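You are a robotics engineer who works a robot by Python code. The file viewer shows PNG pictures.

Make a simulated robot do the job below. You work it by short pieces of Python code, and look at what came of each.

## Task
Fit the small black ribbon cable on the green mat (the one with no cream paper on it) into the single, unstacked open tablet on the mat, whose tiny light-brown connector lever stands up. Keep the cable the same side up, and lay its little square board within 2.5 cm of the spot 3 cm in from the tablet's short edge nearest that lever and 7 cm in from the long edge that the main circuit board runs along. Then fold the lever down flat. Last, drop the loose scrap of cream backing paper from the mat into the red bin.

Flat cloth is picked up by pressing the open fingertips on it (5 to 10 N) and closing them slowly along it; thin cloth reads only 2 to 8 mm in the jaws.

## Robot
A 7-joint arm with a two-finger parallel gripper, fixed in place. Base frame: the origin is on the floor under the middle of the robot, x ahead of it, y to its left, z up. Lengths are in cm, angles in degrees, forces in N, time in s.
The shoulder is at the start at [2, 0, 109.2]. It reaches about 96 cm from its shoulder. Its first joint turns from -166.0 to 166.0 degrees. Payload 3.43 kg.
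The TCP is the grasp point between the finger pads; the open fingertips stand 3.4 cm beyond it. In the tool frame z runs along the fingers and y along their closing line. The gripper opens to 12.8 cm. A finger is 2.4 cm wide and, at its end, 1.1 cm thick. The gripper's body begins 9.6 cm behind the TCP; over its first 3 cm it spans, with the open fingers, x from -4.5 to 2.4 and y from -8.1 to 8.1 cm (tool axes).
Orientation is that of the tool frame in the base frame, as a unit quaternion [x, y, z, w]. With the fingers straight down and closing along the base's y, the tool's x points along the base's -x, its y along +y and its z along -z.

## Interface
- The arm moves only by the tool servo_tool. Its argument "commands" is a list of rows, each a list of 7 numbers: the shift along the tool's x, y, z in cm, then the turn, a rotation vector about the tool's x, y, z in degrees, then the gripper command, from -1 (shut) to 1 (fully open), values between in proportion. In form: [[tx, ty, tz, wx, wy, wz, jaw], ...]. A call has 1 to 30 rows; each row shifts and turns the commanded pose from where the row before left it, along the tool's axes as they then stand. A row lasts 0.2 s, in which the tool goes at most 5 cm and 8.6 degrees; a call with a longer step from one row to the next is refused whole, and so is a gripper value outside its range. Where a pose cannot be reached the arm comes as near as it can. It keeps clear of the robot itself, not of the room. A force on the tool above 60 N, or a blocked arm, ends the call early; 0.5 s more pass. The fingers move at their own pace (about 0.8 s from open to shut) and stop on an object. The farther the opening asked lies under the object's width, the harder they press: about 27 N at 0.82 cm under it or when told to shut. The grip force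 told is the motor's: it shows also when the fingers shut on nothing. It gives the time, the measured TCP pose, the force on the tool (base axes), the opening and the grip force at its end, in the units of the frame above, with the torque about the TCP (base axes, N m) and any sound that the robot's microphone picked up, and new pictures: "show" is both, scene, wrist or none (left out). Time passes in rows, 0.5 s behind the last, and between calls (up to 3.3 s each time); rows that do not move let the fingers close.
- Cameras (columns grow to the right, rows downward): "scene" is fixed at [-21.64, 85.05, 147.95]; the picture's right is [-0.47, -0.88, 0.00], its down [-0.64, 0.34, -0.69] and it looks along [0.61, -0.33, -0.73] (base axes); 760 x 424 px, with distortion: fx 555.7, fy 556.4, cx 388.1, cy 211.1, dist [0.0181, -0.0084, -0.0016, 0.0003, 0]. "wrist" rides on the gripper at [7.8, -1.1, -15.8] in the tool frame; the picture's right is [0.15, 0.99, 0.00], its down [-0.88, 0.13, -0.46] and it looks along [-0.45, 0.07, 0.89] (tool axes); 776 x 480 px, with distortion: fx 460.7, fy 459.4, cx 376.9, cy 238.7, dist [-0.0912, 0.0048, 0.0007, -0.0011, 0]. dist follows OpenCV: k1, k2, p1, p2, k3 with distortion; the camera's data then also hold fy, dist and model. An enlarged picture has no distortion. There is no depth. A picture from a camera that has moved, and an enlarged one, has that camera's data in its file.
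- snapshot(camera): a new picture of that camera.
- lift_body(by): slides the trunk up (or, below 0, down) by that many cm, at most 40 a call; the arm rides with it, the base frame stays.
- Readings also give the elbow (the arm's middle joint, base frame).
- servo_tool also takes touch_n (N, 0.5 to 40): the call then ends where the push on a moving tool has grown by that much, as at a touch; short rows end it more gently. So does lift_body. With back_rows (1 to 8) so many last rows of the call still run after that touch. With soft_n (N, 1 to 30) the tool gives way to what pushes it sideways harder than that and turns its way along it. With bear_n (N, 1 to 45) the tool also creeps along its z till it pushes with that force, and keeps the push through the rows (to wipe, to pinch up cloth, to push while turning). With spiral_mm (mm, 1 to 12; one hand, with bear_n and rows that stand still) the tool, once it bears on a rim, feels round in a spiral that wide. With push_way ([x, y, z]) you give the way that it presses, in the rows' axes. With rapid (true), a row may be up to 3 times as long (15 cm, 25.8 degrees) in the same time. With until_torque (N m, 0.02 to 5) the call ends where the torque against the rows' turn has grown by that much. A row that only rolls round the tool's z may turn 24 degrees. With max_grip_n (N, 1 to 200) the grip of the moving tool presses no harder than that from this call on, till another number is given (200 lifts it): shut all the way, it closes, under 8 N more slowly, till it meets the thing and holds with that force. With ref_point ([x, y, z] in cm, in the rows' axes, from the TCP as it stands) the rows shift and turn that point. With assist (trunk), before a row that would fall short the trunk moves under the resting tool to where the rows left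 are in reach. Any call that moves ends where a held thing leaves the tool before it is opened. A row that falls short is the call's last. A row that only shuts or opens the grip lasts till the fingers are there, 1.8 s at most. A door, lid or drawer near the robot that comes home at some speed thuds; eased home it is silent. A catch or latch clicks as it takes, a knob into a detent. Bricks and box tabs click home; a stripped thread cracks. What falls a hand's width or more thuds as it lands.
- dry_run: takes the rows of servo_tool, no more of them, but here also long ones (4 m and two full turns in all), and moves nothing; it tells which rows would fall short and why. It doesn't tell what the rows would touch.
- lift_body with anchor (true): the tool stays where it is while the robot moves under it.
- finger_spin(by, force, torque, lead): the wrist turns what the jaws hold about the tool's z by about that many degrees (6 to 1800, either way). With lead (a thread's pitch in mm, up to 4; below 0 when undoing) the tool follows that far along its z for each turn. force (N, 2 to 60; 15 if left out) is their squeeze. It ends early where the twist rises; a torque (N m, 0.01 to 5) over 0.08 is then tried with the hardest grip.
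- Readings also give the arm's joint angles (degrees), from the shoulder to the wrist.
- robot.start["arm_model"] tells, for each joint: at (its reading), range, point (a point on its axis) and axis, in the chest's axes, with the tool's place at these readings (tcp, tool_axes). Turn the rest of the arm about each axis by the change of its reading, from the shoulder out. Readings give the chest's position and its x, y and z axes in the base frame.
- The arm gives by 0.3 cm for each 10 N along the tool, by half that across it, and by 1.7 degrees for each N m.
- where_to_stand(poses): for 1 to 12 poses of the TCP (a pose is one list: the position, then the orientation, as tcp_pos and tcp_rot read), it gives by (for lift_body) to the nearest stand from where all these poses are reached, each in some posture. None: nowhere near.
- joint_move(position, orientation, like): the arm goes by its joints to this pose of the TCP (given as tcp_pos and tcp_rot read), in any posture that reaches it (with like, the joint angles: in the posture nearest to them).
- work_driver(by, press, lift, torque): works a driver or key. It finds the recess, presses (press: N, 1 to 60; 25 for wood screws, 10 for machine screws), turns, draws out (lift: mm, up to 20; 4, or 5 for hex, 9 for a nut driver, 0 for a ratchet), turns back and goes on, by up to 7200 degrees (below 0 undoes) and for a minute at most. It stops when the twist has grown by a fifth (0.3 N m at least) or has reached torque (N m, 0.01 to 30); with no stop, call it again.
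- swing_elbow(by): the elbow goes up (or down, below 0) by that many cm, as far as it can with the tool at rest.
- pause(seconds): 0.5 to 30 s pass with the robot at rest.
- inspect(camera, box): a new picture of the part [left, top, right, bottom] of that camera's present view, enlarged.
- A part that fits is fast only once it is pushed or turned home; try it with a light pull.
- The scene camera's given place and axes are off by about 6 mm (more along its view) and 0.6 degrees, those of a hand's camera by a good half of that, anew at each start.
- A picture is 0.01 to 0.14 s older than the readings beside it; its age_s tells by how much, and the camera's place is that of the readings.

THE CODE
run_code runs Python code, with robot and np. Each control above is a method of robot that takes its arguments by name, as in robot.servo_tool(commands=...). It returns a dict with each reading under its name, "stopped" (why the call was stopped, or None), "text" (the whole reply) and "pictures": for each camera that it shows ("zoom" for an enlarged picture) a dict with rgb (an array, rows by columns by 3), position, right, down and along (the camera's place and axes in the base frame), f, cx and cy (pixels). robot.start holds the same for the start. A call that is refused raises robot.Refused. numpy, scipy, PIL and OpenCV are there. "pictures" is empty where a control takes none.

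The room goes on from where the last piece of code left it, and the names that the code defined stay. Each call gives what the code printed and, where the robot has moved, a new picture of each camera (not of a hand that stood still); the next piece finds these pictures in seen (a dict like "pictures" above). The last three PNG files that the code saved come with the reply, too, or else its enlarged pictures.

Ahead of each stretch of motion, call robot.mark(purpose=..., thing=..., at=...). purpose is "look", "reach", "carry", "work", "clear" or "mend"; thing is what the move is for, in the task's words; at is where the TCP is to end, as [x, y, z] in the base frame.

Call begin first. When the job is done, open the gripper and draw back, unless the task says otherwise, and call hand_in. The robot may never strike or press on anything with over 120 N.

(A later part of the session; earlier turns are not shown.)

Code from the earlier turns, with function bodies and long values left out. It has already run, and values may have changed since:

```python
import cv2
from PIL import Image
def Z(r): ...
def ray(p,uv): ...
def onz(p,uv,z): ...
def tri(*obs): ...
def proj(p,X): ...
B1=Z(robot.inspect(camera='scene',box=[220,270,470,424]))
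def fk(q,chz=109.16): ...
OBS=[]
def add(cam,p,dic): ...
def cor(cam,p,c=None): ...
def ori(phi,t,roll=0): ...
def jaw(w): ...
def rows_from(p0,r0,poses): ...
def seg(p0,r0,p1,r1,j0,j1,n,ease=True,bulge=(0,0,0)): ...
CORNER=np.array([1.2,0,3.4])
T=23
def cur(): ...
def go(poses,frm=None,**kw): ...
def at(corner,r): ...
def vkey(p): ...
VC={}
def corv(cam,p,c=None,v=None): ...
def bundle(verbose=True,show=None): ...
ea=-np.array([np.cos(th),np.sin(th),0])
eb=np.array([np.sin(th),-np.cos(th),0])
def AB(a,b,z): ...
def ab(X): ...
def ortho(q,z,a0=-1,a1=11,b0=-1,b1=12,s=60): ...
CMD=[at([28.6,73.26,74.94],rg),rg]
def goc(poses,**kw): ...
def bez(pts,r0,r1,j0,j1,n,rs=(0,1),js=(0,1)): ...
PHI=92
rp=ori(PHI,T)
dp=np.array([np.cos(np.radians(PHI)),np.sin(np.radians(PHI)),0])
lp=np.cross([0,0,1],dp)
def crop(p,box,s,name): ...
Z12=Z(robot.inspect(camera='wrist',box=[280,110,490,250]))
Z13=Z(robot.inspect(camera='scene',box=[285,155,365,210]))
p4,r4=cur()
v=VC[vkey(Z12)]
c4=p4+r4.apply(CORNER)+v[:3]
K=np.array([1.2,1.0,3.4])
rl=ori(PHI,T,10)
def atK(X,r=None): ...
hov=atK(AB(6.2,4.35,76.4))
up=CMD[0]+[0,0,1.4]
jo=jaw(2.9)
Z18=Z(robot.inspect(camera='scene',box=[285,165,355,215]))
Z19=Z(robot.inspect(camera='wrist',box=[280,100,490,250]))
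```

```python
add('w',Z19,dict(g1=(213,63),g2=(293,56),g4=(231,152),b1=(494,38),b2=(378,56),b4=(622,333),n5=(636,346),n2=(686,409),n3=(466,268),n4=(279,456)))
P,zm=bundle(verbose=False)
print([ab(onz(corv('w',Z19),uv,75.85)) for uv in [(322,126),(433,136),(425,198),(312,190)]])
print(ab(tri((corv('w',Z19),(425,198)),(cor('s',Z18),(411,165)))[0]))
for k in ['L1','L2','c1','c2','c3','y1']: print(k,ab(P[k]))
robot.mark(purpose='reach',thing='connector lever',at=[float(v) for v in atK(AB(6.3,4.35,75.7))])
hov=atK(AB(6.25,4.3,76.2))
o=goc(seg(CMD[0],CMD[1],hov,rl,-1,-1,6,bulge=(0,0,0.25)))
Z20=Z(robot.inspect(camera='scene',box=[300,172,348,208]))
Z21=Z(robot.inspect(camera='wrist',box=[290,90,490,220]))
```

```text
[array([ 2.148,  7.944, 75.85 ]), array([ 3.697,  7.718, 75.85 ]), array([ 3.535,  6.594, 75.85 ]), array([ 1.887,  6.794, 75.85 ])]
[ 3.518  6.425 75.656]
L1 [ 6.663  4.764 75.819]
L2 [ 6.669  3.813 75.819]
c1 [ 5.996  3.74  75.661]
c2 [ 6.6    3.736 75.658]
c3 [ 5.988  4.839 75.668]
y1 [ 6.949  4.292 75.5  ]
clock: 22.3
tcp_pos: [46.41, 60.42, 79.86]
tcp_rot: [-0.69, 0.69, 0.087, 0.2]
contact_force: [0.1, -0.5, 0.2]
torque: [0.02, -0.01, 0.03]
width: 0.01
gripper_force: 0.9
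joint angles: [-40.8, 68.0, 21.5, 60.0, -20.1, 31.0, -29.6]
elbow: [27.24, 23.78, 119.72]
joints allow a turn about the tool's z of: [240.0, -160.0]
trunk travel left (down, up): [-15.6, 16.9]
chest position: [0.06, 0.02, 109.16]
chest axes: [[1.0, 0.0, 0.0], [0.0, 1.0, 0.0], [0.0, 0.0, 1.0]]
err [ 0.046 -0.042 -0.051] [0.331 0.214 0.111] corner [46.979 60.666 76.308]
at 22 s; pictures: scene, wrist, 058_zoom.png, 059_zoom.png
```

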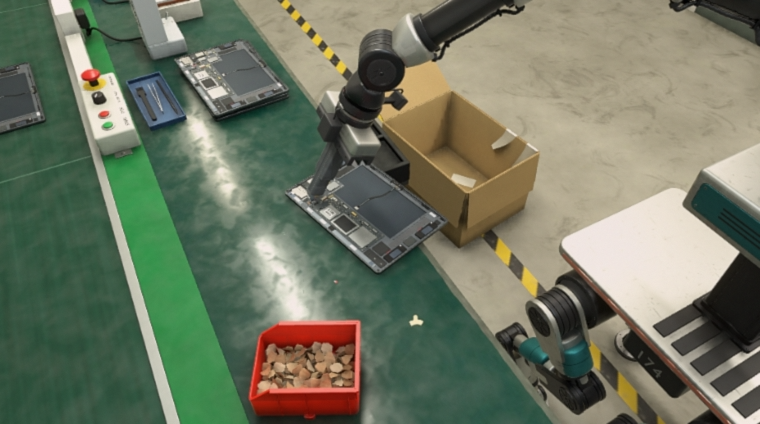

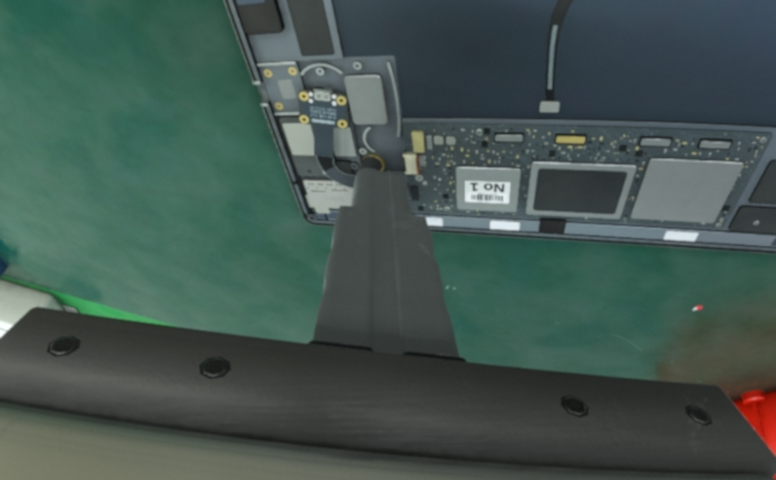

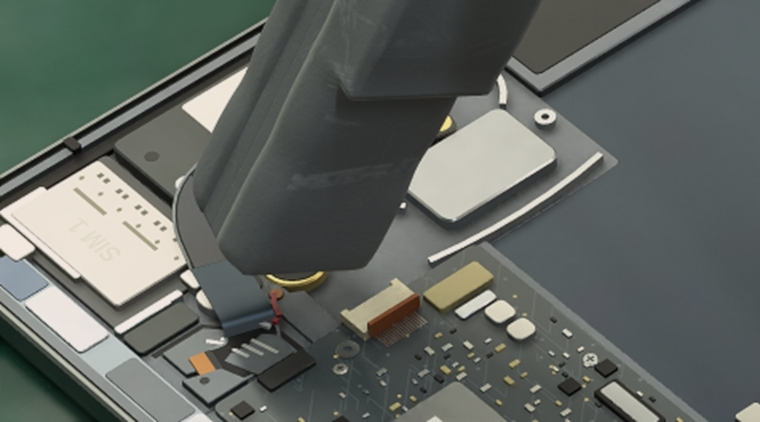

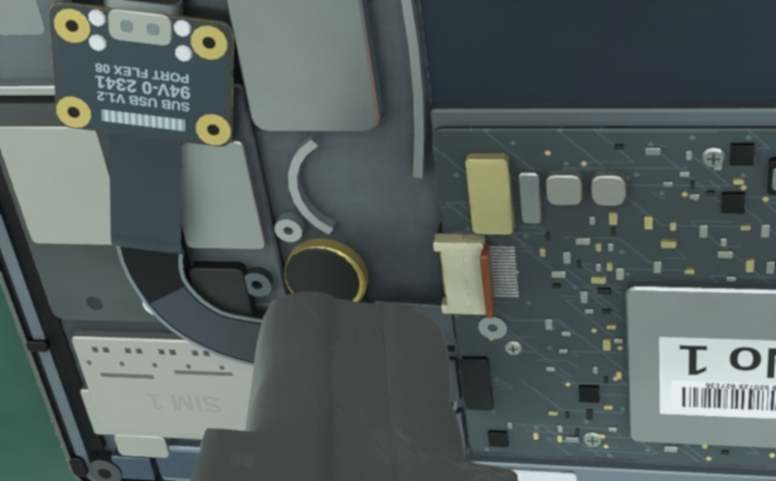

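```python
add('w',Z21,dict(b4=(492,328),n5=(513,348),n2=(592,440),n3=(288,230),n4=(103,472),n6=(713,158),c3=(433,249),c1=(444,313)))
add('s',Z20,dict(n6=(590,359)))
P,zm=bundle(show='')
for k in ['L1','L2','c1','c2','c3','y1']: print(k,ab(P[k]))
p5,r5=cur();v=VC[vkey(Z21)]
Z22=Z(robot.inspect(camera='wrist',box=[350,135,440,195]))
im=Z22['rgb'].copy();im2=Z20['rgb'].copy()
for x in (1.2,-1.2):
  for y in (-1.1,0,0.7,1.1):
    X=p5+r5.apply([x,y,3.4]);u=proj(cor('w',Z22),X);u2=proj(cor('s',Z20),X+v[:3]);print(x,y,ab(X+v[:3]),u,u2)
    cv2.circle(im,tuple(int(round(t)) for t in u),3,(255,0,0),-1);cv2.circle(im2,tuple(int(round(t)) for t in u2),2,(255,0,0),-1)
for k in ['L1','L2','c1','c2','c3','y1']:
    cv2.circle(im,tuple(int(round(t)) for t in proj(corv('w',Z22),P[k])),2,(0,255,0),-1);cv2.circle(im2,tuple(int(round(t)) for t in proj(cor('s',Z20),P[k])),1,(0,255,0),-1)
Image.fromarray(im).save('o1.png');Image.fromarray(im2).save('o2.png')
X,e_=tri((corv('w',Z21),(430,309)),(cor('s',Z20),(365,267)));print(ab(X),e_)
```

```text
{'s': array([ 0.405,  0.11 ,  0.917, -0.321,  0.371,  0.208]), 'w': array([-0.228,  0.152,  0.128, -0.245,  0.099, -0.265])} mat 74.99199987551911 cost 45.18608574837673
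[17.13 65.25 94.69] [-0.018  0.052  0.091  0.001 -0.035 -0.004]
[17.48 65.62 90.22] [-0.058  0.032 -0.072 -0.012  0.009  0.054]
[ 30.47  42.09 120.28] [ 0.009  0.076 -0.028  0.126 -0.033  0.026]
[45.16 47.1  91.36] [ 0.046 -0.094 -0.025  0.052  0.076  0.095]
[51.2  45.27 92.95] [ 0.032 -0.04  -0.023  0.031 -0.016 -0.044]
[51.4  45.22 90.68] [-0.002 -0.064 -0.022 -0.087 -0.012  0.005]
[51.43 45.18 92.17] [-0.052 -0.049  0.065 -0.036 -0.098 -0.043]
big [('w', 'b1', 2.3), ('w', 'c3', 2.5), ('w', 'c3', 3.2)]
L1 [ 6.672  4.741 75.825]
L2 [ 6.678  3.79  75.825]
c1 [ 6.015  3.715 75.663]
c2 [ 6.609  3.712 75.664]
c3 [ 6.002  4.794 75.692]
y1 [ 6.958  4.268 75.506]
1.2 -1.1 [ 4.212  5.009 76.455] [100.393 216.273] [329.136 175.403]
1.2 0 [ 5.255  4.706 76.283] [298.897 245.243] [356.528 227.463]
1.2 0.7 [ 5.919  4.513 76.174] [424.47  263.569] [374.112 260.883]
1.2 1.1 [ 6.299  4.403 76.112] [495.966 274.004] [384.215 280.083]
-1.2 -1.1 [ 3.743  2.855 77.406] [ 45.896 613.269] [193.298 182.063]
-1.2 0 [ 4.787  2.553 77.234] [234.341 639.38 ] [220.357 234.928]
-1.2 0.7 [ 5.451  2.36  77.125] [353.587 655.902] [237.73 268.87]
-1.2 1.1 [ 5.83   2.25  77.062] [421.495 665.311] [247.712 288.371]
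[ 6.007  4.283 76.258] [0.01, 0.01]
at 22 s; pictures: o1.png, o2.png
```

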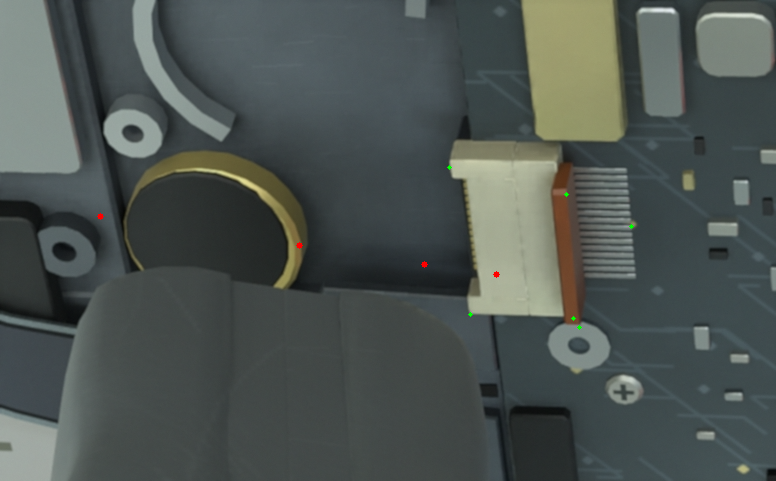

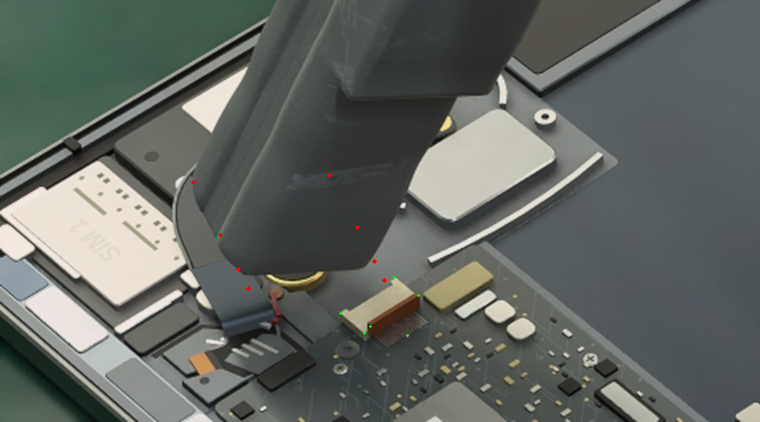

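```python
OBS[:]=[o_ for o_ in OBS if not (o_[3]=='c3' and vkey(o_[1])==vkey(Z21))]
path=[(6.28,76.05),(6.32,75.88),(6.36,75.76),(6.42,75.70),(6.5,75.68),(6.6,75.68),(6.7,75.68),(6.8,75.68),(6.9,75.68),(7.0,75.68),(7.08,75.68)]
robot.mark(purpose='work',thing='connector lever',at=[float(v) for v in atK(AB(7.08,4.33,75.6))])
o=goc([(atK(AB(a_,4.33,z_)),rl,-1) for a_,z_ in path],touch_n=2.5)
Z23=Z(robot.inspect(camera='scene',box=[310,182,342,206]))
Z24=Z(robot.inspect(camera='wrist',box=[350,135,440,195]))
```

```text
clock: 24.7
tcp_pos: [45.76, 60.2, 79.43]
tcp_rot: [-0.689, 0.692, 0.086, 0.2]
contact_force: [-0.7, -0.4, -0.1]
torque: [-0.02, -0.02, -0.04]
width: 0.01
gripper_force: 0.6
joint angles: [-41.2, 67.3, 20.8, 62.4, -20.2, 29.0, -28.5]
elbow: [27.22, 23.57, 119.84]
joints allow a turn about the tool's z of: [240.0, -160.0]
trunk travel left (down, up): [-15.6, 16.9]
chest position: [0.06, 0.02, 109.16]
chest axes: [[1.0, 0.0, 0.0], [0.0, 1.0, 0.0], [0.0, 0.0, 1.0]]
err [ 0.193 -0.028  0.039] [ 0.255  0.19  -0.149] corner [46.332 60.438 75.878]
at 25 s; pictures: scene, wrist, 063_zoom.png, 064_zoom.png
```

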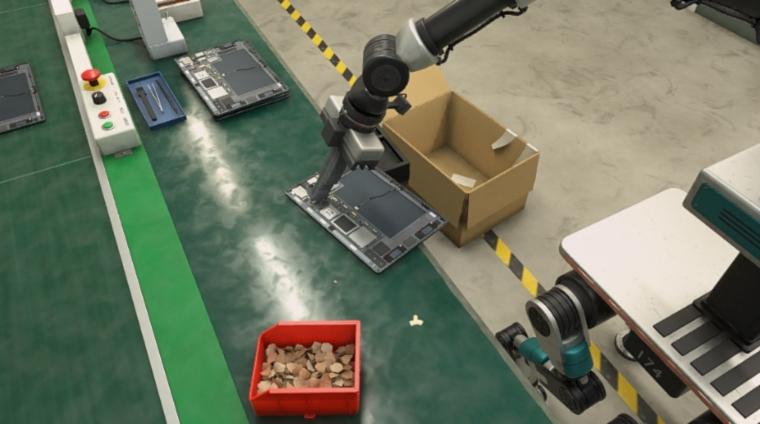

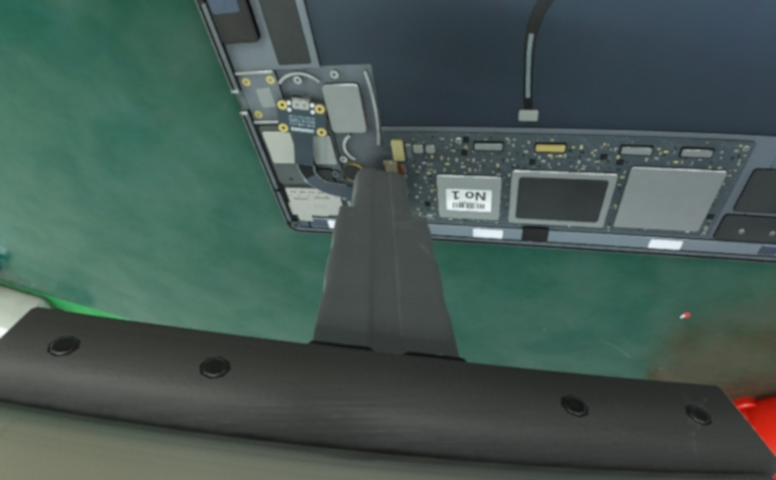

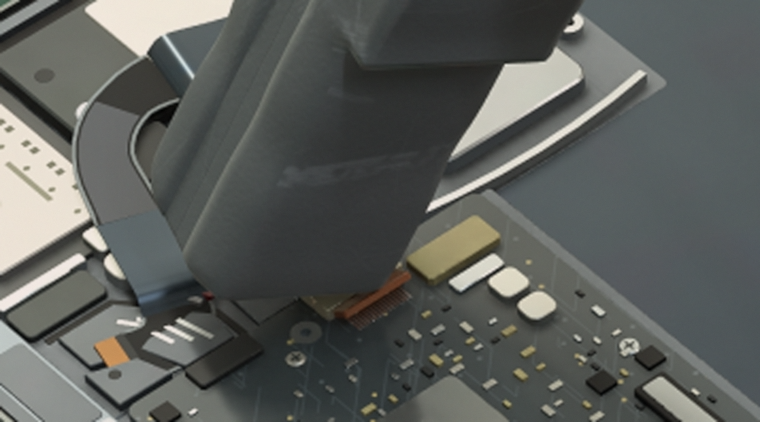

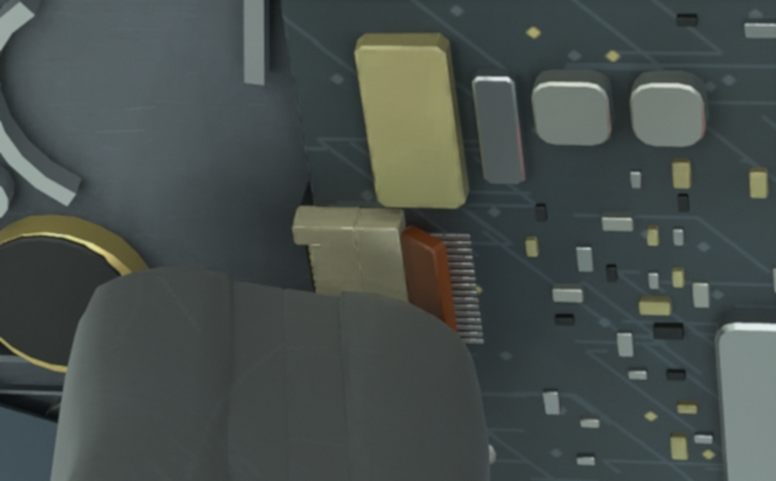

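```python
add('w',Z22,dict(y1=(633,225),c3=(452,164),c1=(469,314),b4=(578,347),n5=(625,391),n3=(133,131),y2=(680,180)))
add('w',Z24,dict(y1=(479,289),c3=(294,226),y2=(532,247),y3=(533,32),y4=(613,56)))
add('s',Z23,dict(n5=(295,359),b4=(305,331),n6=(628,346)))
P,zm=bundle(verbose=False)
for k in ['L1','L2','c1','c2','c3','y1']: print(k,ab(P[k]))
print(VC[vkey(Z24)])
for w,s in [((442,320),(381,287)),((425,309),(386,281))]:
    X,e_=tri((corv('w',Z24),w),(cor('s',Z23),s));print('corner',ab(X),e_)
X,e_=tri((corv('w',Z24),(443,243)),(cor('s',Z23),(411,275)));print('lever top',ab(X),e_)
q=corv('w',Z24)
for w in [(284,288),(345,292),(380,295),(410,303),(440,318),(462,340),(472,365)]:
    o_,d_=ray(q,w);dist=(np.linalg.norm(np.array([1.2,0.7,3.3])-[7.8,-1.1,-15.8])-0.13)
    print(w,ab(o_+d_*dist))
```

```text
L1 [ 6.675  4.734 75.83 ]
L2 [ 6.682  3.783 75.83 ]
c1 [ 6.015  3.706 75.673]
c2 [ 6.613  3.706 75.669]
c3 [ 6.007  4.802 75.682]
y1 [ 6.962  4.26  75.513]
[ 0.021 -0.058 -0.059 -0.037 -0.034  0.015]
corner [ 6.831  4.314 75.831] [0.021, 0.021]
corner [ 6.769  4.413 75.837] [0.046, 0.046]
lever top [ 6.844  4.752 75.718] [0.002, 0.002]
(284, 288) [ 5.993  4.632 75.999]
(345, 292) [ 6.318  4.573 75.945]
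(380, 295) [ 6.506  4.538 75.919]
(410, 303) [ 6.668  4.486 75.916]
(440, 318) [ 6.831  4.406 75.939]
(462, 340) [ 6.954  4.302 75.995]
(472, 365) [ 7.014  4.194 76.074]
at 25 s; pictures: none, as the robot has not moved
```

```python
path=[(7.17,75.66),(7.25,75.63),(7.31,75.60),(7.34,75.56),(7.35,75.52),(7.35,75.48),(7.35,75.44),(7.35,75.40),(7.35,75.36),(7.35,75.32)]
poses=[(atK(AB(a_,4.3,z_)),rl,-1) for a_,z_ in path]
o=goc(poses,touch_n=2.5)
Z25=Z(robot.inspect(camera='scene',box=[310,182,342,206]))
Z26=Z(robot.inspect(camera='wrist',box=[350,135,440,195]))
```

```text
clock: 27.2
tcp_pos: [45.41, 60.22, 79.3]
tcp_rot: [-0.689, 0.692, 0.086, 0.2]
contact_force: [-0.2, 0.2, -0.1]
torque: [0.0, 0.03, -0.02]
width: 0.01
gripper_force: 0.6
joint angles: [-41.4, 67.0, 20.5, 63.3, -20.3, 28.4, -28.1]
elbow: [26.87, 23.68, 119.96]
joints allow a turn about the tool's z of: [240.0, -160.0]
trunk travel left (down, up): [-15.6, 16.9]
chest position: [0.06, 0.02, 109.15]
chest axes: [[1.0, 0.0, 0.0], [0.0, 1.0, 0.0], [0.0, 0.0, 1.0]]
stopped in row 10: the force on the tool changed by as much as was asked; the commanded pose now lies on the row's line, as far along as the tool got
err [0.112 0.03  0.269] [ 0.255  0.19  -0.149] corner [45.982 60.458 75.748]
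at 27 s; pictures: scene, wrist, 067_zoom.png, 068_zoom.png
```

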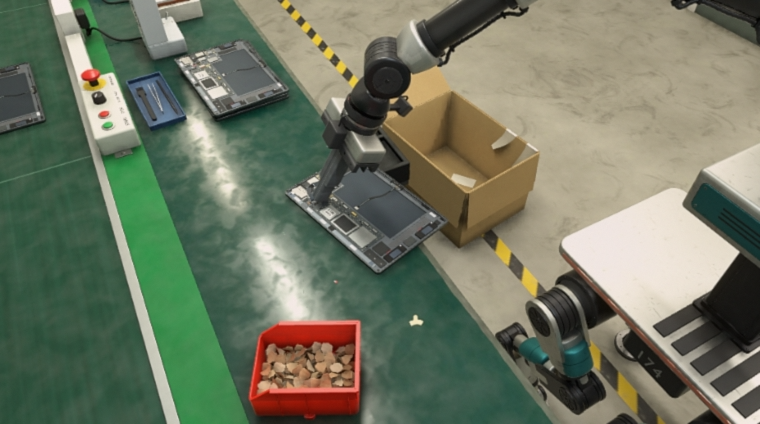

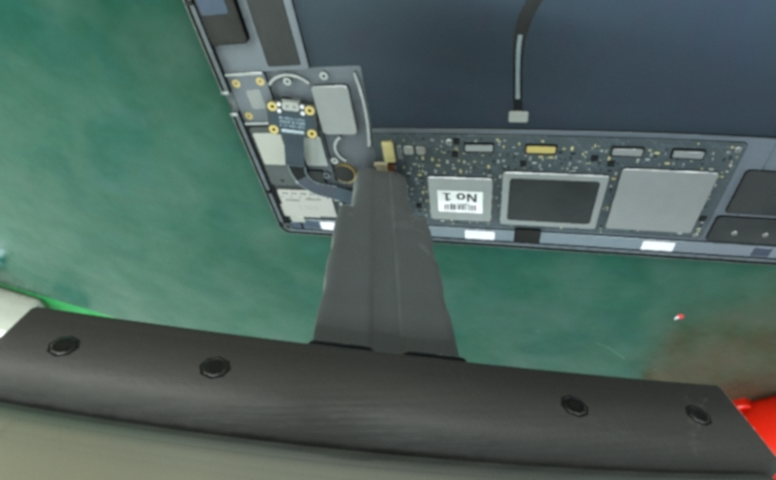

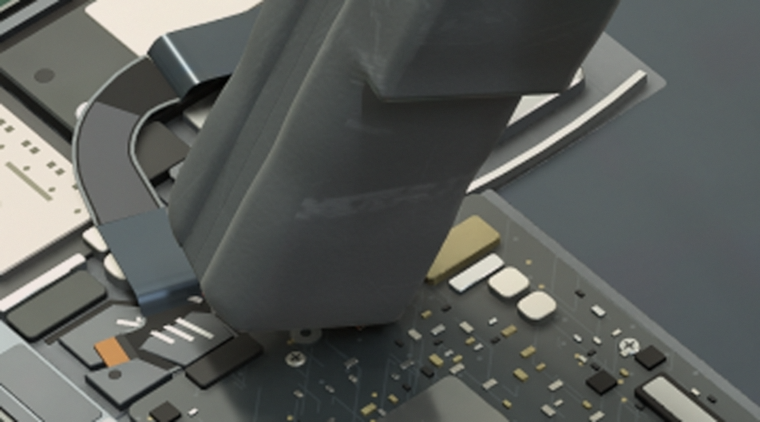

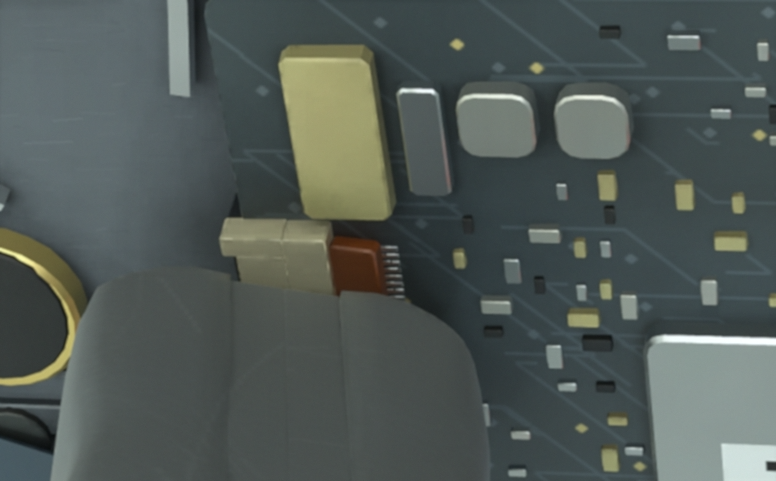

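```python
CMD[0]=atK(AB(7.35,4.3,75.52))
up=CMD[0]+[0.1,-0.1,2.5]
robot.mark(purpose='clear',thing='connector lever',at=[float(v) for v in up])
o=goc(seg(CMD[0],rl,up,rl,-1,-1,3))
Z27=Z(robot.inspect(camera='scene',box=[310,182,334,200]))
Z28=Z(robot.inspect(camera='wrist',box=[355,100,425,150]))
Z29=Z(robot.inspect(camera='scene',box=[401,311,431,331]))
```

```text
clock: 28.2
tcp_pos: [45.43, 60.01, 81.75]
tcp_rot: [-0.689, 0.692, 0.086, 0.2]
contact_force: [0.2, -0.2, -0.3]
torque: [-0.01, -0.01, -0.02]
width: 0.01
gripper_force: 0.6
joint angles: [-40.8, 64.5, 21.1, 64.1, -19.9, 30.2, -28.3]
elbow: [26.85, 23.2, 121.59]
joints allow a turn about the tool's z of: [240.0, -160.0]
trunk travel left (down, up): [-15.6, 16.9]
chest position: [0.06, 0.02, 109.16]
chest axes: [[1.0, 0.0, 0.0], [0.0, 1.0, 0.0], [0.0, 0.0, 1.0]]
err [ 0.032 -0.08   0.019] [ 0.255  0.19  -0.149] corner [46.002 60.248 78.198]
at 28 s; pictures: scene, wrist, 071_zoom.png, 072_zoom.png, 073_zoom.png
```

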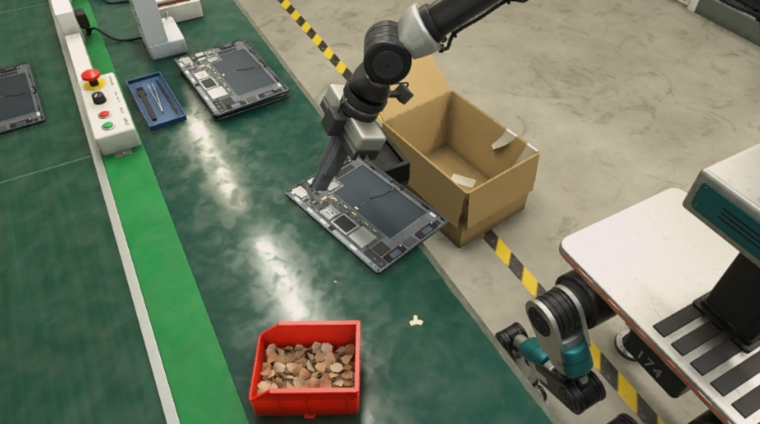

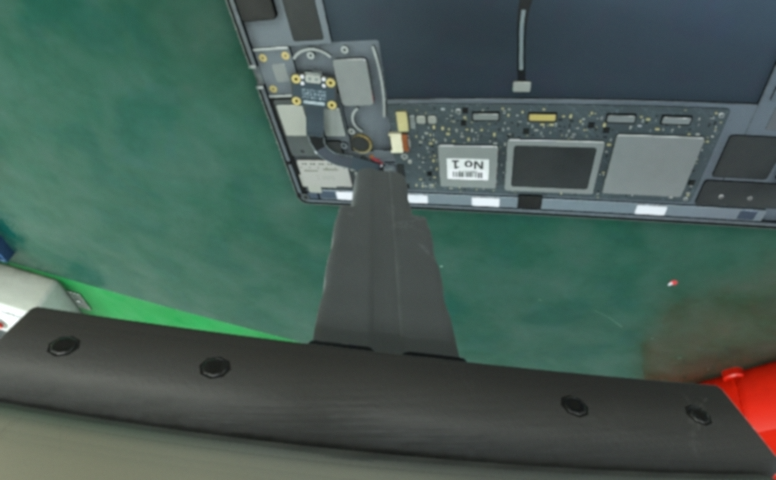

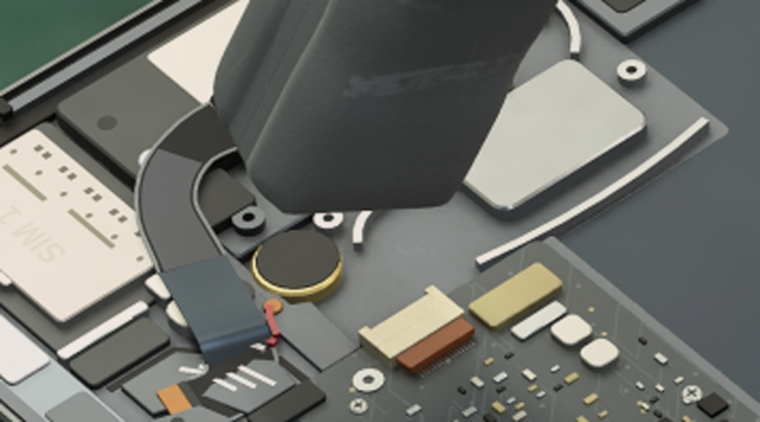

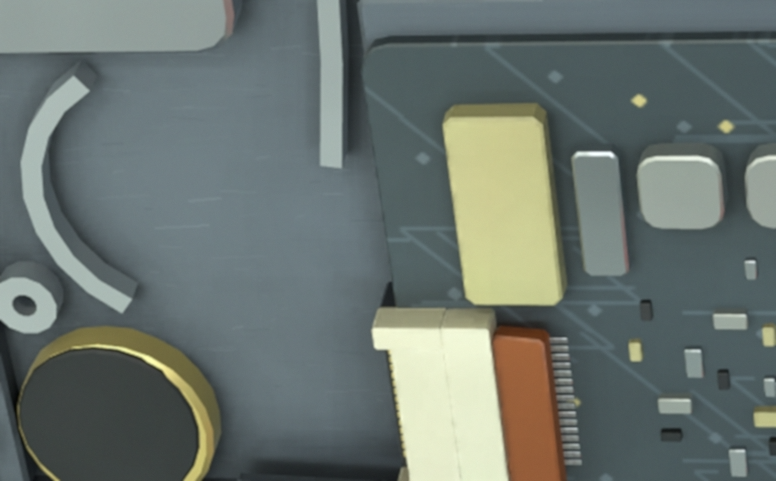

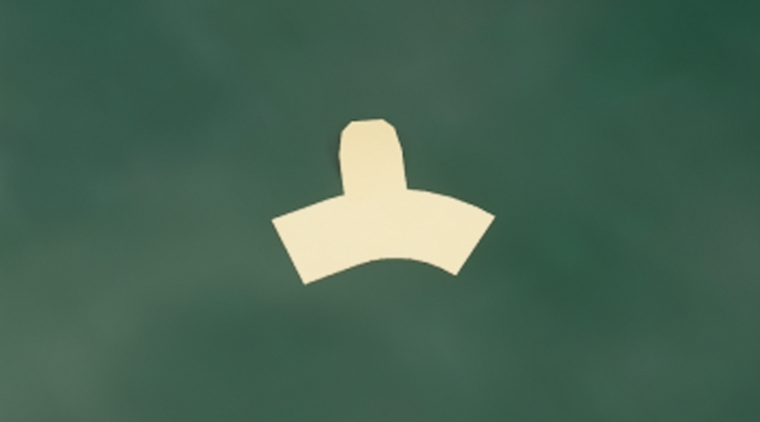

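```python
Z30=Z(robot.inspect(camera='wrist',box=[380,127,422,158]))
C4=crop(Z27,(345,275,495,385),6,'c4.png')
Image.fromarray(Z30['rgb']).save('c5.png')
q=cor('s',Z29)
SC={k:onz(q,uv,75.0) for k,uv in dict(A=(272,220),B=(304,285),C=(456,275),D=(495,216),E=(407,189),F=(344,195),G=(383,119),H=(352,121),I=(392,258)).items()}
for k,v in SC.items(): print(k,v)
print(Z30['f'])
```

```text
A [16.634 59.938 75.   ]
B [15.867 60.029 75.   ]
C [15.269 58.699 75.   ]
D [15.65  58.035 75.   ]
E [16.312 58.624 75.   ]
F [16.544 59.19  75.   ]
G [17.099 58.426 75.   ]
H [17.223 58.702 75.   ]
I [15.722 59.141 75.   ]
6276.8
at 28 s; pictures: c4.png, c5.png
```

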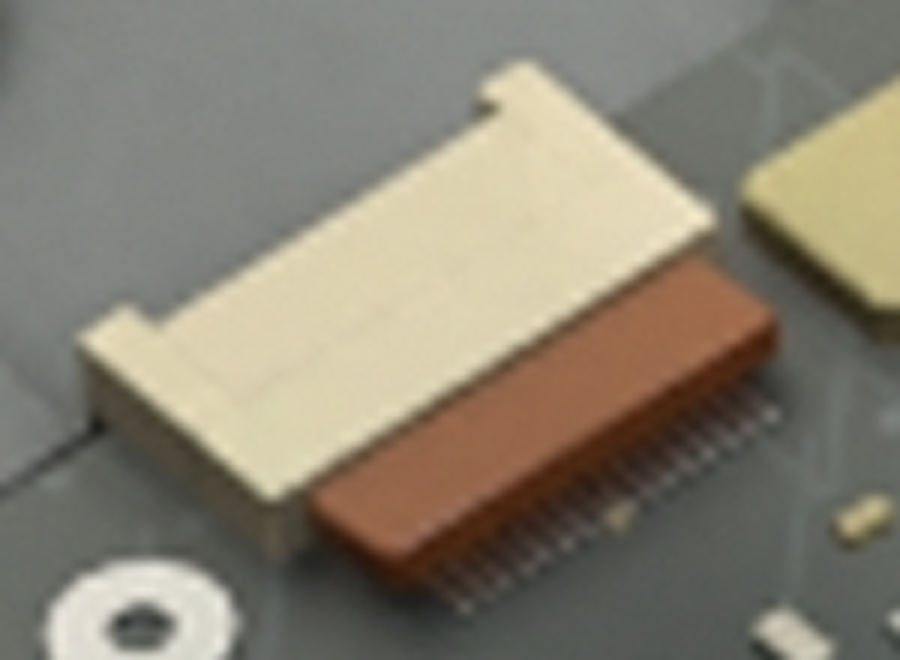

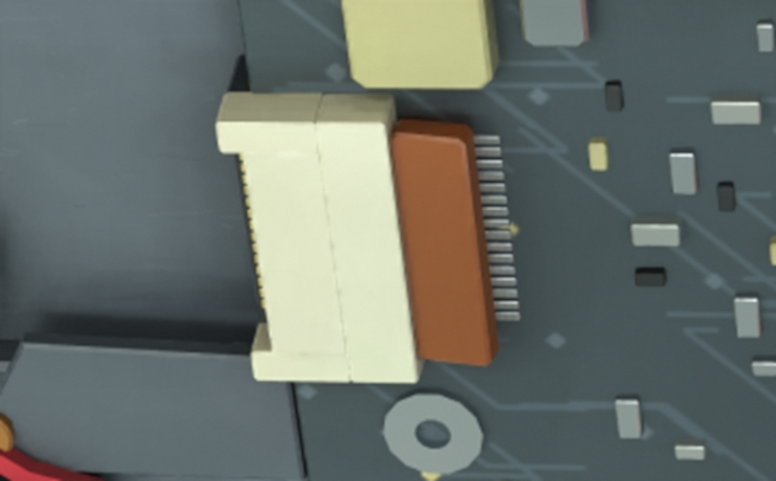

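```python
from scipy.ndimage import gaussian_filter
def edge(img,xs,y0,y1,w):
    g_=gaussian_filter(img.astype(float)@np.array(w,float),1.2);pts=[]
    for x in xs:
        d_=np.abs(np.gradient(g_[y0:y1,x]));d_=np.clip(d_-0.5*d_.max(),0,None);pts.append((x,y0+(d_*np.arange(len(d_))).sum()/d_.sum()))
    pts=np.array(pts);return np.polyfit(pts[:,0],pts[:,1],1)
q=cor('w',Z30);im=Z30['rgb']
def ang(line,x0,x1,z):
    X0=onz(q,(x0,np.polyval(line,x0)),z);o_,d_=ray(q,(x1,np.polyval(line,x1)))
    X1=o_+d_*((X0-o_)@eb)/(d_@eb);return np.degrees(np.arctan2(X1[2]-X0[2],(X1-X0)@ea))
for nm,xs,y0,y1,w in [('lever far',range(430,480),350,374,(1,-1,0)),('lever near low',range(404,462),110,130,(1,-.5,-.5)),('lever near top',range(402,455),127,146,(1,1,1)),('body far',range(265,410),370,390,(1,1,1)),('body near',range(228,380),112,134,(1,1,1))]:
    l=edge(im,xs,y0,y1,w);print(nm,l,ang(l,xs[0],xs[-1],75.65))
q=cor('w',Z26);im=Z26['rgb']
for nm,xs,y0,y1,w in [('lever near low',range(338,372),231,244,(1,-.5,-.5)),('body near low',range(232,325),212,226,(1,1,1))]:
    l=edge(im,xs if nm[0]=='l' else range(242,298),y0,y1,w);print(nm,l,ang(l,xs[0],xs[-1],75.65))
```

```text
lever far [  0.117 309.123] 8.271455325014974
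lever near low [ 0.097 78.826] 7.729762495371445
lever near top [ 0.101 91.408] 8.01583489686316
body far [  0.017 375.636] -0.49536568121493807
body near [  0.006 119.877] -0.6028204674728029
lever near low [  0.117 196.176] 7.5004387413722196
body near low [  0.025 211.935] -0.1095443239447627
at 28 s; pictures: none, as the robot has not moved
```

```python
CMD[0]=CMD[0]+[0,0,0.04]
rl2=ori(PHI,T,17)
robot.mark(purpose='work',thing='connector lever',at=[float(v) for v in atK(AB(7.15,4.3,75.5),rl2)])
k0=CMD[0]+rl.apply(K);k1=AB(7.15,4.3,75.75)
poses=[(atK(p_,r_),r_,j_) for p_,r_,j_ in seg(k0,rl,k1,rl2,-1,-1,6)]
poses+=[(atK(AB(7.15,4.3,75.75-0.05*i),rl2),rl2,-1) for i in range(1,13)]
o=goc(poses,touch_n=4)
Z31=Z(robot.inspect(camera='scene',box=[310,182,342,206]))
Z32=Z(robot.inspect(camera='wrist',box=[365,148,420,188]))
```

```text
clock: 32.4
tcp_pos: [45.04, 60.27, 79.33]
tcp_rot: [-0.675, 0.696, 0.044, 0.241]
contact_force: [-1.0, 0.2, 1.2]
torque: [0.06, 0.06, -0.02]
width: 0.01
gripper_force: 1.2
joint angles: [-48.5, 63.8, 10.5, 68.9, -22.8, 20.6, -17.9]
elbow: [23.74, 25.71, 122.02]
joints allow a turn about the tool's z of: [250.0, -180.0]
trunk travel left (down, up): [-15.6, 16.9]
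chest position: [0.05, 0.02, 109.15]
chest axes: [[1.0, 0.0, 0.0001], [0.0, 1.0, 0.0], [-0.0001, 0.0, 1.0]]
stopped in row 18: the force on the tool changed by as much as was asked; the commanded pose now lies on the row's line, as far along as the tool got
err [-0.02   0.054  0.449] [ 0.248  0.28  -0.178] corner [46.011 60.482 75.864]
at 32 s; pictures: scene, wrist, 077_zoom.png, 078_zoom.png
```

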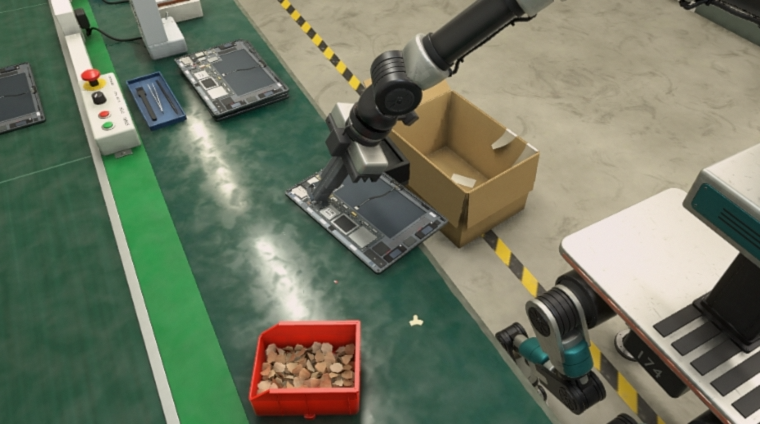

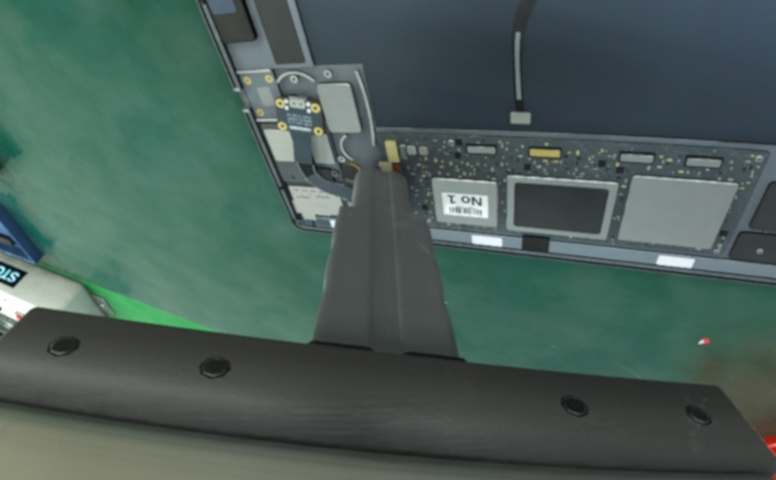

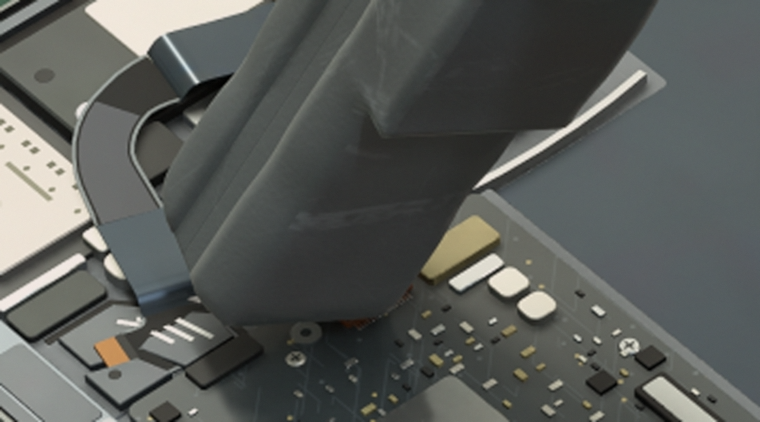

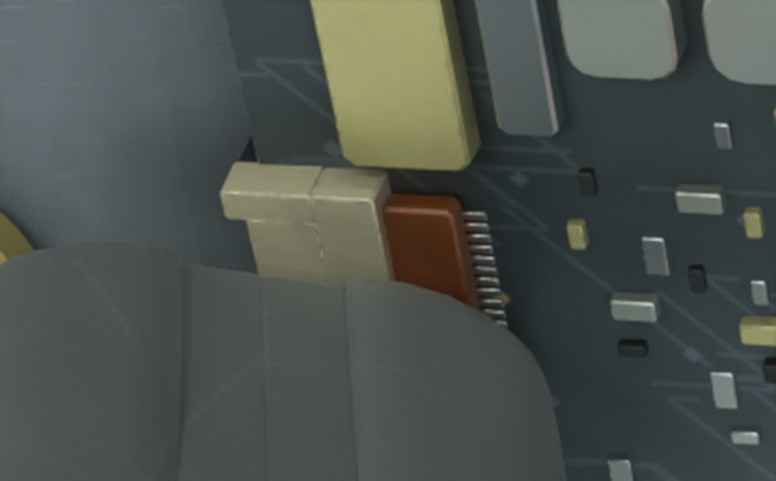

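```python
q=cor('w',Z32);im=Z32['rgb']
for nm,xs,y0,y1,w in [('lever near low',range(396,450),186,203,(1,-.5,-.5)),('lever near top',range(392,440),201,216,(1,0,0)),('body near low',range(262,340),156,175,(1,1,1))]:
    l=edge(im,xs,y0,y1,w);print(nm,l,ang(l,xs[0],xs[-1],75.65))
qb=cor('s',B1)
for zz in (81,82,83): print('bin',zz,[onz(qb,s,zz) for s in [(199,141),(422,139),(419,334),(173,337)]])
print([onz(qb,s,75) for s in [(135,398),(415,395)]])
for phi in (66,154,-26):
    rs_=ori(phi,0)
    print(phi,robot.dry_run(commands=rows_from(*cur(),[(cur()[0]+[0,0,4],rl2,0),(np.array([16.2,59.1,83]),rs_,0),(np.array([16.2,59.1,78.4]),rs_,0)]))['text'])
```

```text
lever near low [  0.038 178.448] -2.0197194899032285
lever near top [  0.055 187.447] -0.5695857192799446
body near low [  0.052 149.976] -0.6626583139632815
bin 81 [array([22.042, 77.69 , 81.   ]), array([16.799, 67.804, 81.   ]), array([ 7.651, 72.55 , 81.   ]), array([12.88 , 82.459, 81.   ])]
bin 82 [array([21.387, 77.792, 82.   ]), array([16.223, 68.055, 82.   ]), array([ 7.213, 72.729, 82.   ]), array([12.363, 82.488, 82.   ])]
bin 83 [array([20.731, 77.893, 83.   ]), array([15.646, 68.306, 83.   ]), array([ 6.775, 72.909, 83.   ]), array([11.846, 82.518, 83.   ])]
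[array([13.928, 84.976, 75.   ]), array([ 7.595, 73.033, 75.   ])]
66 every row is in reach
154 every row is in reach
-26 every row is in reach
at 32 s; pictures: scene, wrist
```

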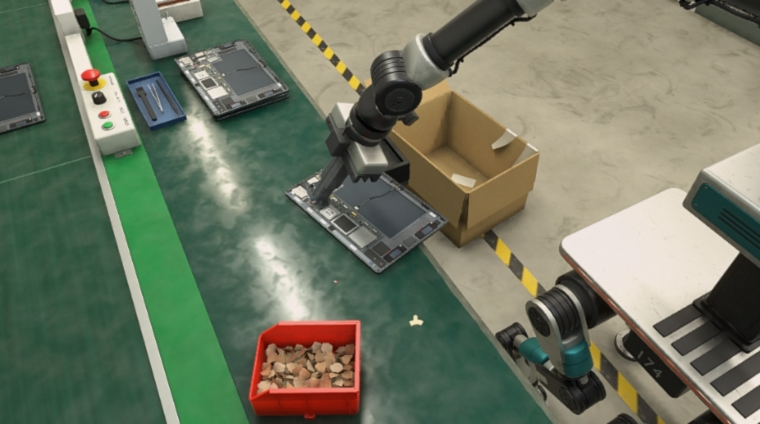

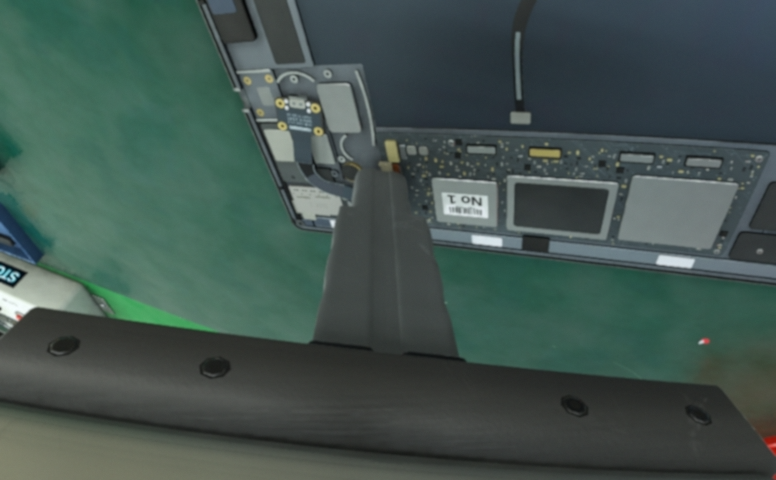

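```python
CMD[0],CMD[1]=atK(AB(7.15,4.3,75.55),rl2),rl2
rs_=ori(66,0);ds=np.array([np.cos(np.radians(66)),np.sin(np.radians(66)),0]);ls=np.cross([0,0,1],ds)
sc=(SC['B']+SC['C'])/2-0.75*ls;print(sc)
tgt=sc+[0,0,3.4+2.5]
c0=CMD[0]+rl2.apply(CORNER);c1=tgt+rs_.apply(CORNER)
poses=bez([c0,c0+[0,-0.3,8],c1+[2,0,6],c1],rl2,rs_,-1,jaw(3.2),16,rs=(0.08,0.95),js=(0.15,0.7))
dr=robot.dry_run(commands=rows_from(*CMD,poses));print(dr['text'])
if 'every row' in dr['text']:
    robot.mark(purpose='reach',thing='scrap of cream backing paper',at=[float(v) for v in sc+[0,0,3.4]])
    o=goc(poses)
    Z33=Z(robot.inspect(camera='scene',box=[290,165,350,208]))
    Z34=Z(robot.inspect(camera='scene',box=[380,285,450,340]))
    Z35=Z(robot.inspect(camera='wrist',box=[310,100,460,200]))
```

```text
[16.253 59.059 75.   ]
every row is in reach
clock: 35.9
tcp_pos: [16.24, 58.9, 80.88]
tcp_rot: [-0.546, 0.838, 0.003, 0.001]
contact_force: [0.0, 0.7, 0.6]
torque: [0.02, 0.03, -0.01]
width: 3.32
gripper_force: 0.1
joint angles: [-71.0, 56.4, 9.0, 75.1, -9.7, 49.0, 16.3]
elbow: [11.78, 30.67, 126.52]
joints allow a turn about the tool's z of: [190.0, -210.0]
trunk travel left (down, up): [-15.6, 16.9]
chest position: [0.06, 0.02, 109.16]
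chest axes: [[1.0, 0.0, 0.0], [0.0, 1.0, 0.0], [0.0, 0.0, 1.0]]
err [-0.013 -0.159 -0.02 ] [0.351 0.091 0.173] corner [15.75  57.823 77.474]
at 36 s; pictures: scene, wrist, 086_zoom.png, 087_zoom.png, 088_zoom.png
```

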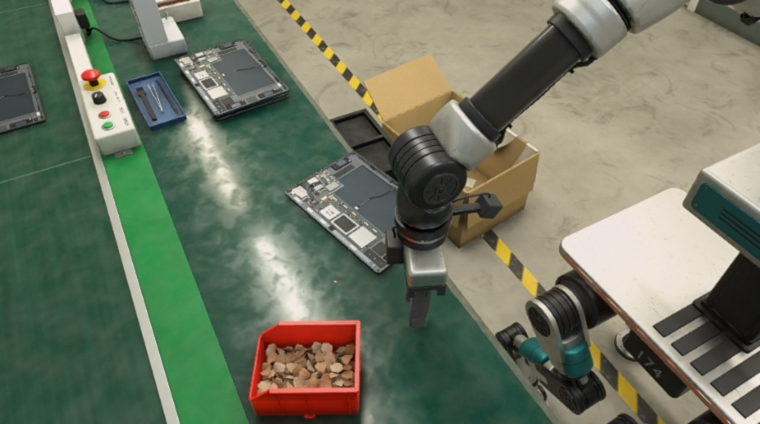

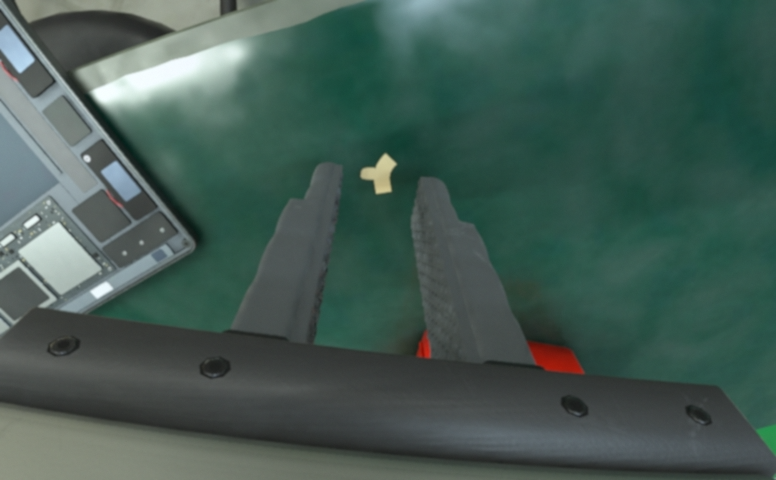

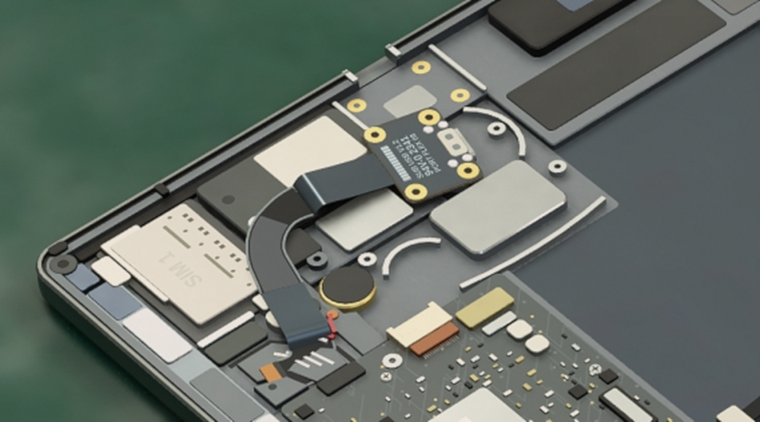

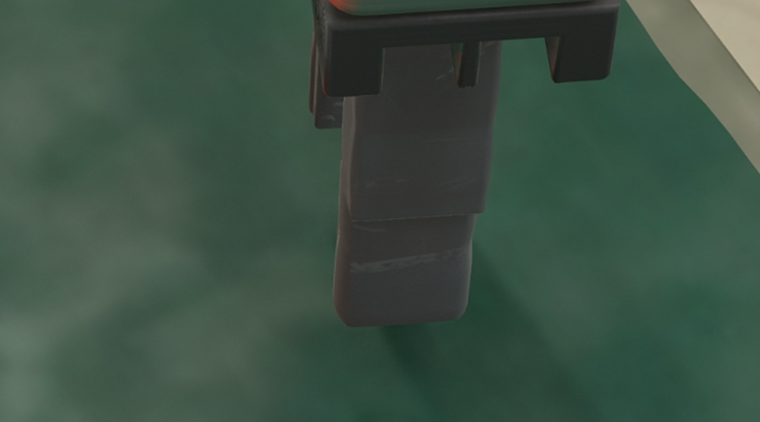

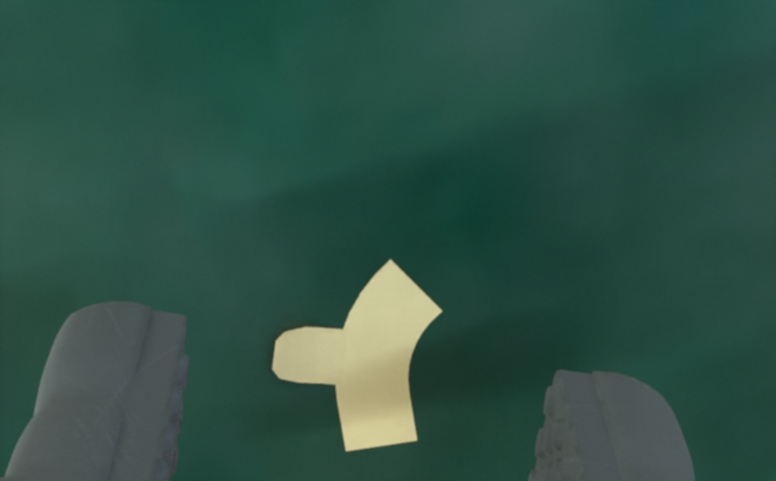

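```python
ss=dict(A=(272,220),B=(304,285),C=(456,275),D=(495,216),E=(407,189),F=(344,195),G=(383,119),H=(352,121))
ww=dict(A=(346,451),B=(417,440),C=(442,311),D=(390,259),E=(343,328),F=(335,385),G=(275,341),H=(272,369))
pc,rc=cur()
for k in ss:
    X,e_=tri((cor('s',Z29),ss[k]),(cor('w',Z35),ww[k]));Y=onz(cor('w',Z35),ww[k],75.0);print(k,X,e_,Y,rc.inv().apply(Y-pc))
```

```text
A [16.693 59.956 74.99 ] [0.056, 0.056] [16.74  59.985 75.   ] [-1.166 -0.042  5.886]
B [15.935 60.042 74.97 ] [0.054, 0.054] [15.979 60.063 75.   ] [-0.929  0.685  5.887]
C [15.329 58.72  74.984] [0.056, 0.056] [15.375 58.749 75.   ] [0.517 0.707 5.88 ]
D [15.711 58.05  74.973] [0.052, 0.052] [15.752 58.074 75.   ] [0.982 0.089 5.876]
E [16.371 58.636 74.975] [0.049, 0.049] [16.409 58.657 75.   ] [ 0.183 -0.277  5.878]
F [16.608 59.208 74.985] [0.058, 0.058] [16.656 59.237 75.   ] [-0.447 -0.267  5.881]
G [17.057 58.514 75.182] [0.057, 0.057] [17.129 58.606 75.   ] [-0.061 -0.955  5.877]
H [17.171 58.794 75.199] [0.055, 0.055] [17.244 58.893 75.   ] [-0.37  -0.945  5.878]
at 36 s; pictures: none, as the robot has not moved
```

```python
rs2=ori(66,-0.2,0.5)
base=CMD[0]+rs_.apply([-0.15,-0.08,0]);base[2]=74.99+3.4
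j=jaw(3.2)
poses=seg(CMD[0],rs_,base+[0,0,0.3],rs2,j,j,5)
poses+=[(base+[0,0,0.3-0.08*i],rs2,j) for i in range(1,11)]
o=goc(poses,touch_n=4)
Z36=Z(robot.inspect(camera='wrist',box=[320,145,440,225]))
```

```text
clock: 38.9
tcp_pos: [16.38, 59.19, 78.46]
tcp_rot: [-0.541, 0.841, -0.002, 0.001]
contact_force: [1.6, -0.3, 0.3]
torque: [0.02, 0.0, 0.04]
width: 3.31
gripper_force: 0.0
joint angles: [-71.5, 59.3, 8.3, 73.7, -10.1, 47.6, 17.0]
elbow: [11.88, 31.33, 124.63]
joints allow a turn about the tool's z of: [190.0, -210.0]
trunk travel left (down, up): [-15.6, 16.9]
chest position: [0.06, 0.02, 109.15]
chest axes: [[1.0, 0.0, 0.0], [0.0, 1.0, 0.0], [0.0, 0.0, 1.0]]
stopped in row 12: the force on the tool changed by as much as was asked; the commanded pose now lies on the row's line, as far along as the tool got
err [-0.007  0.026  0.57 ] [ 0.258  0.153 -0.496] corner [15.896 58.09  75.061]
at 39 s; pictures: scene, wrist, 091_zoom.png
```

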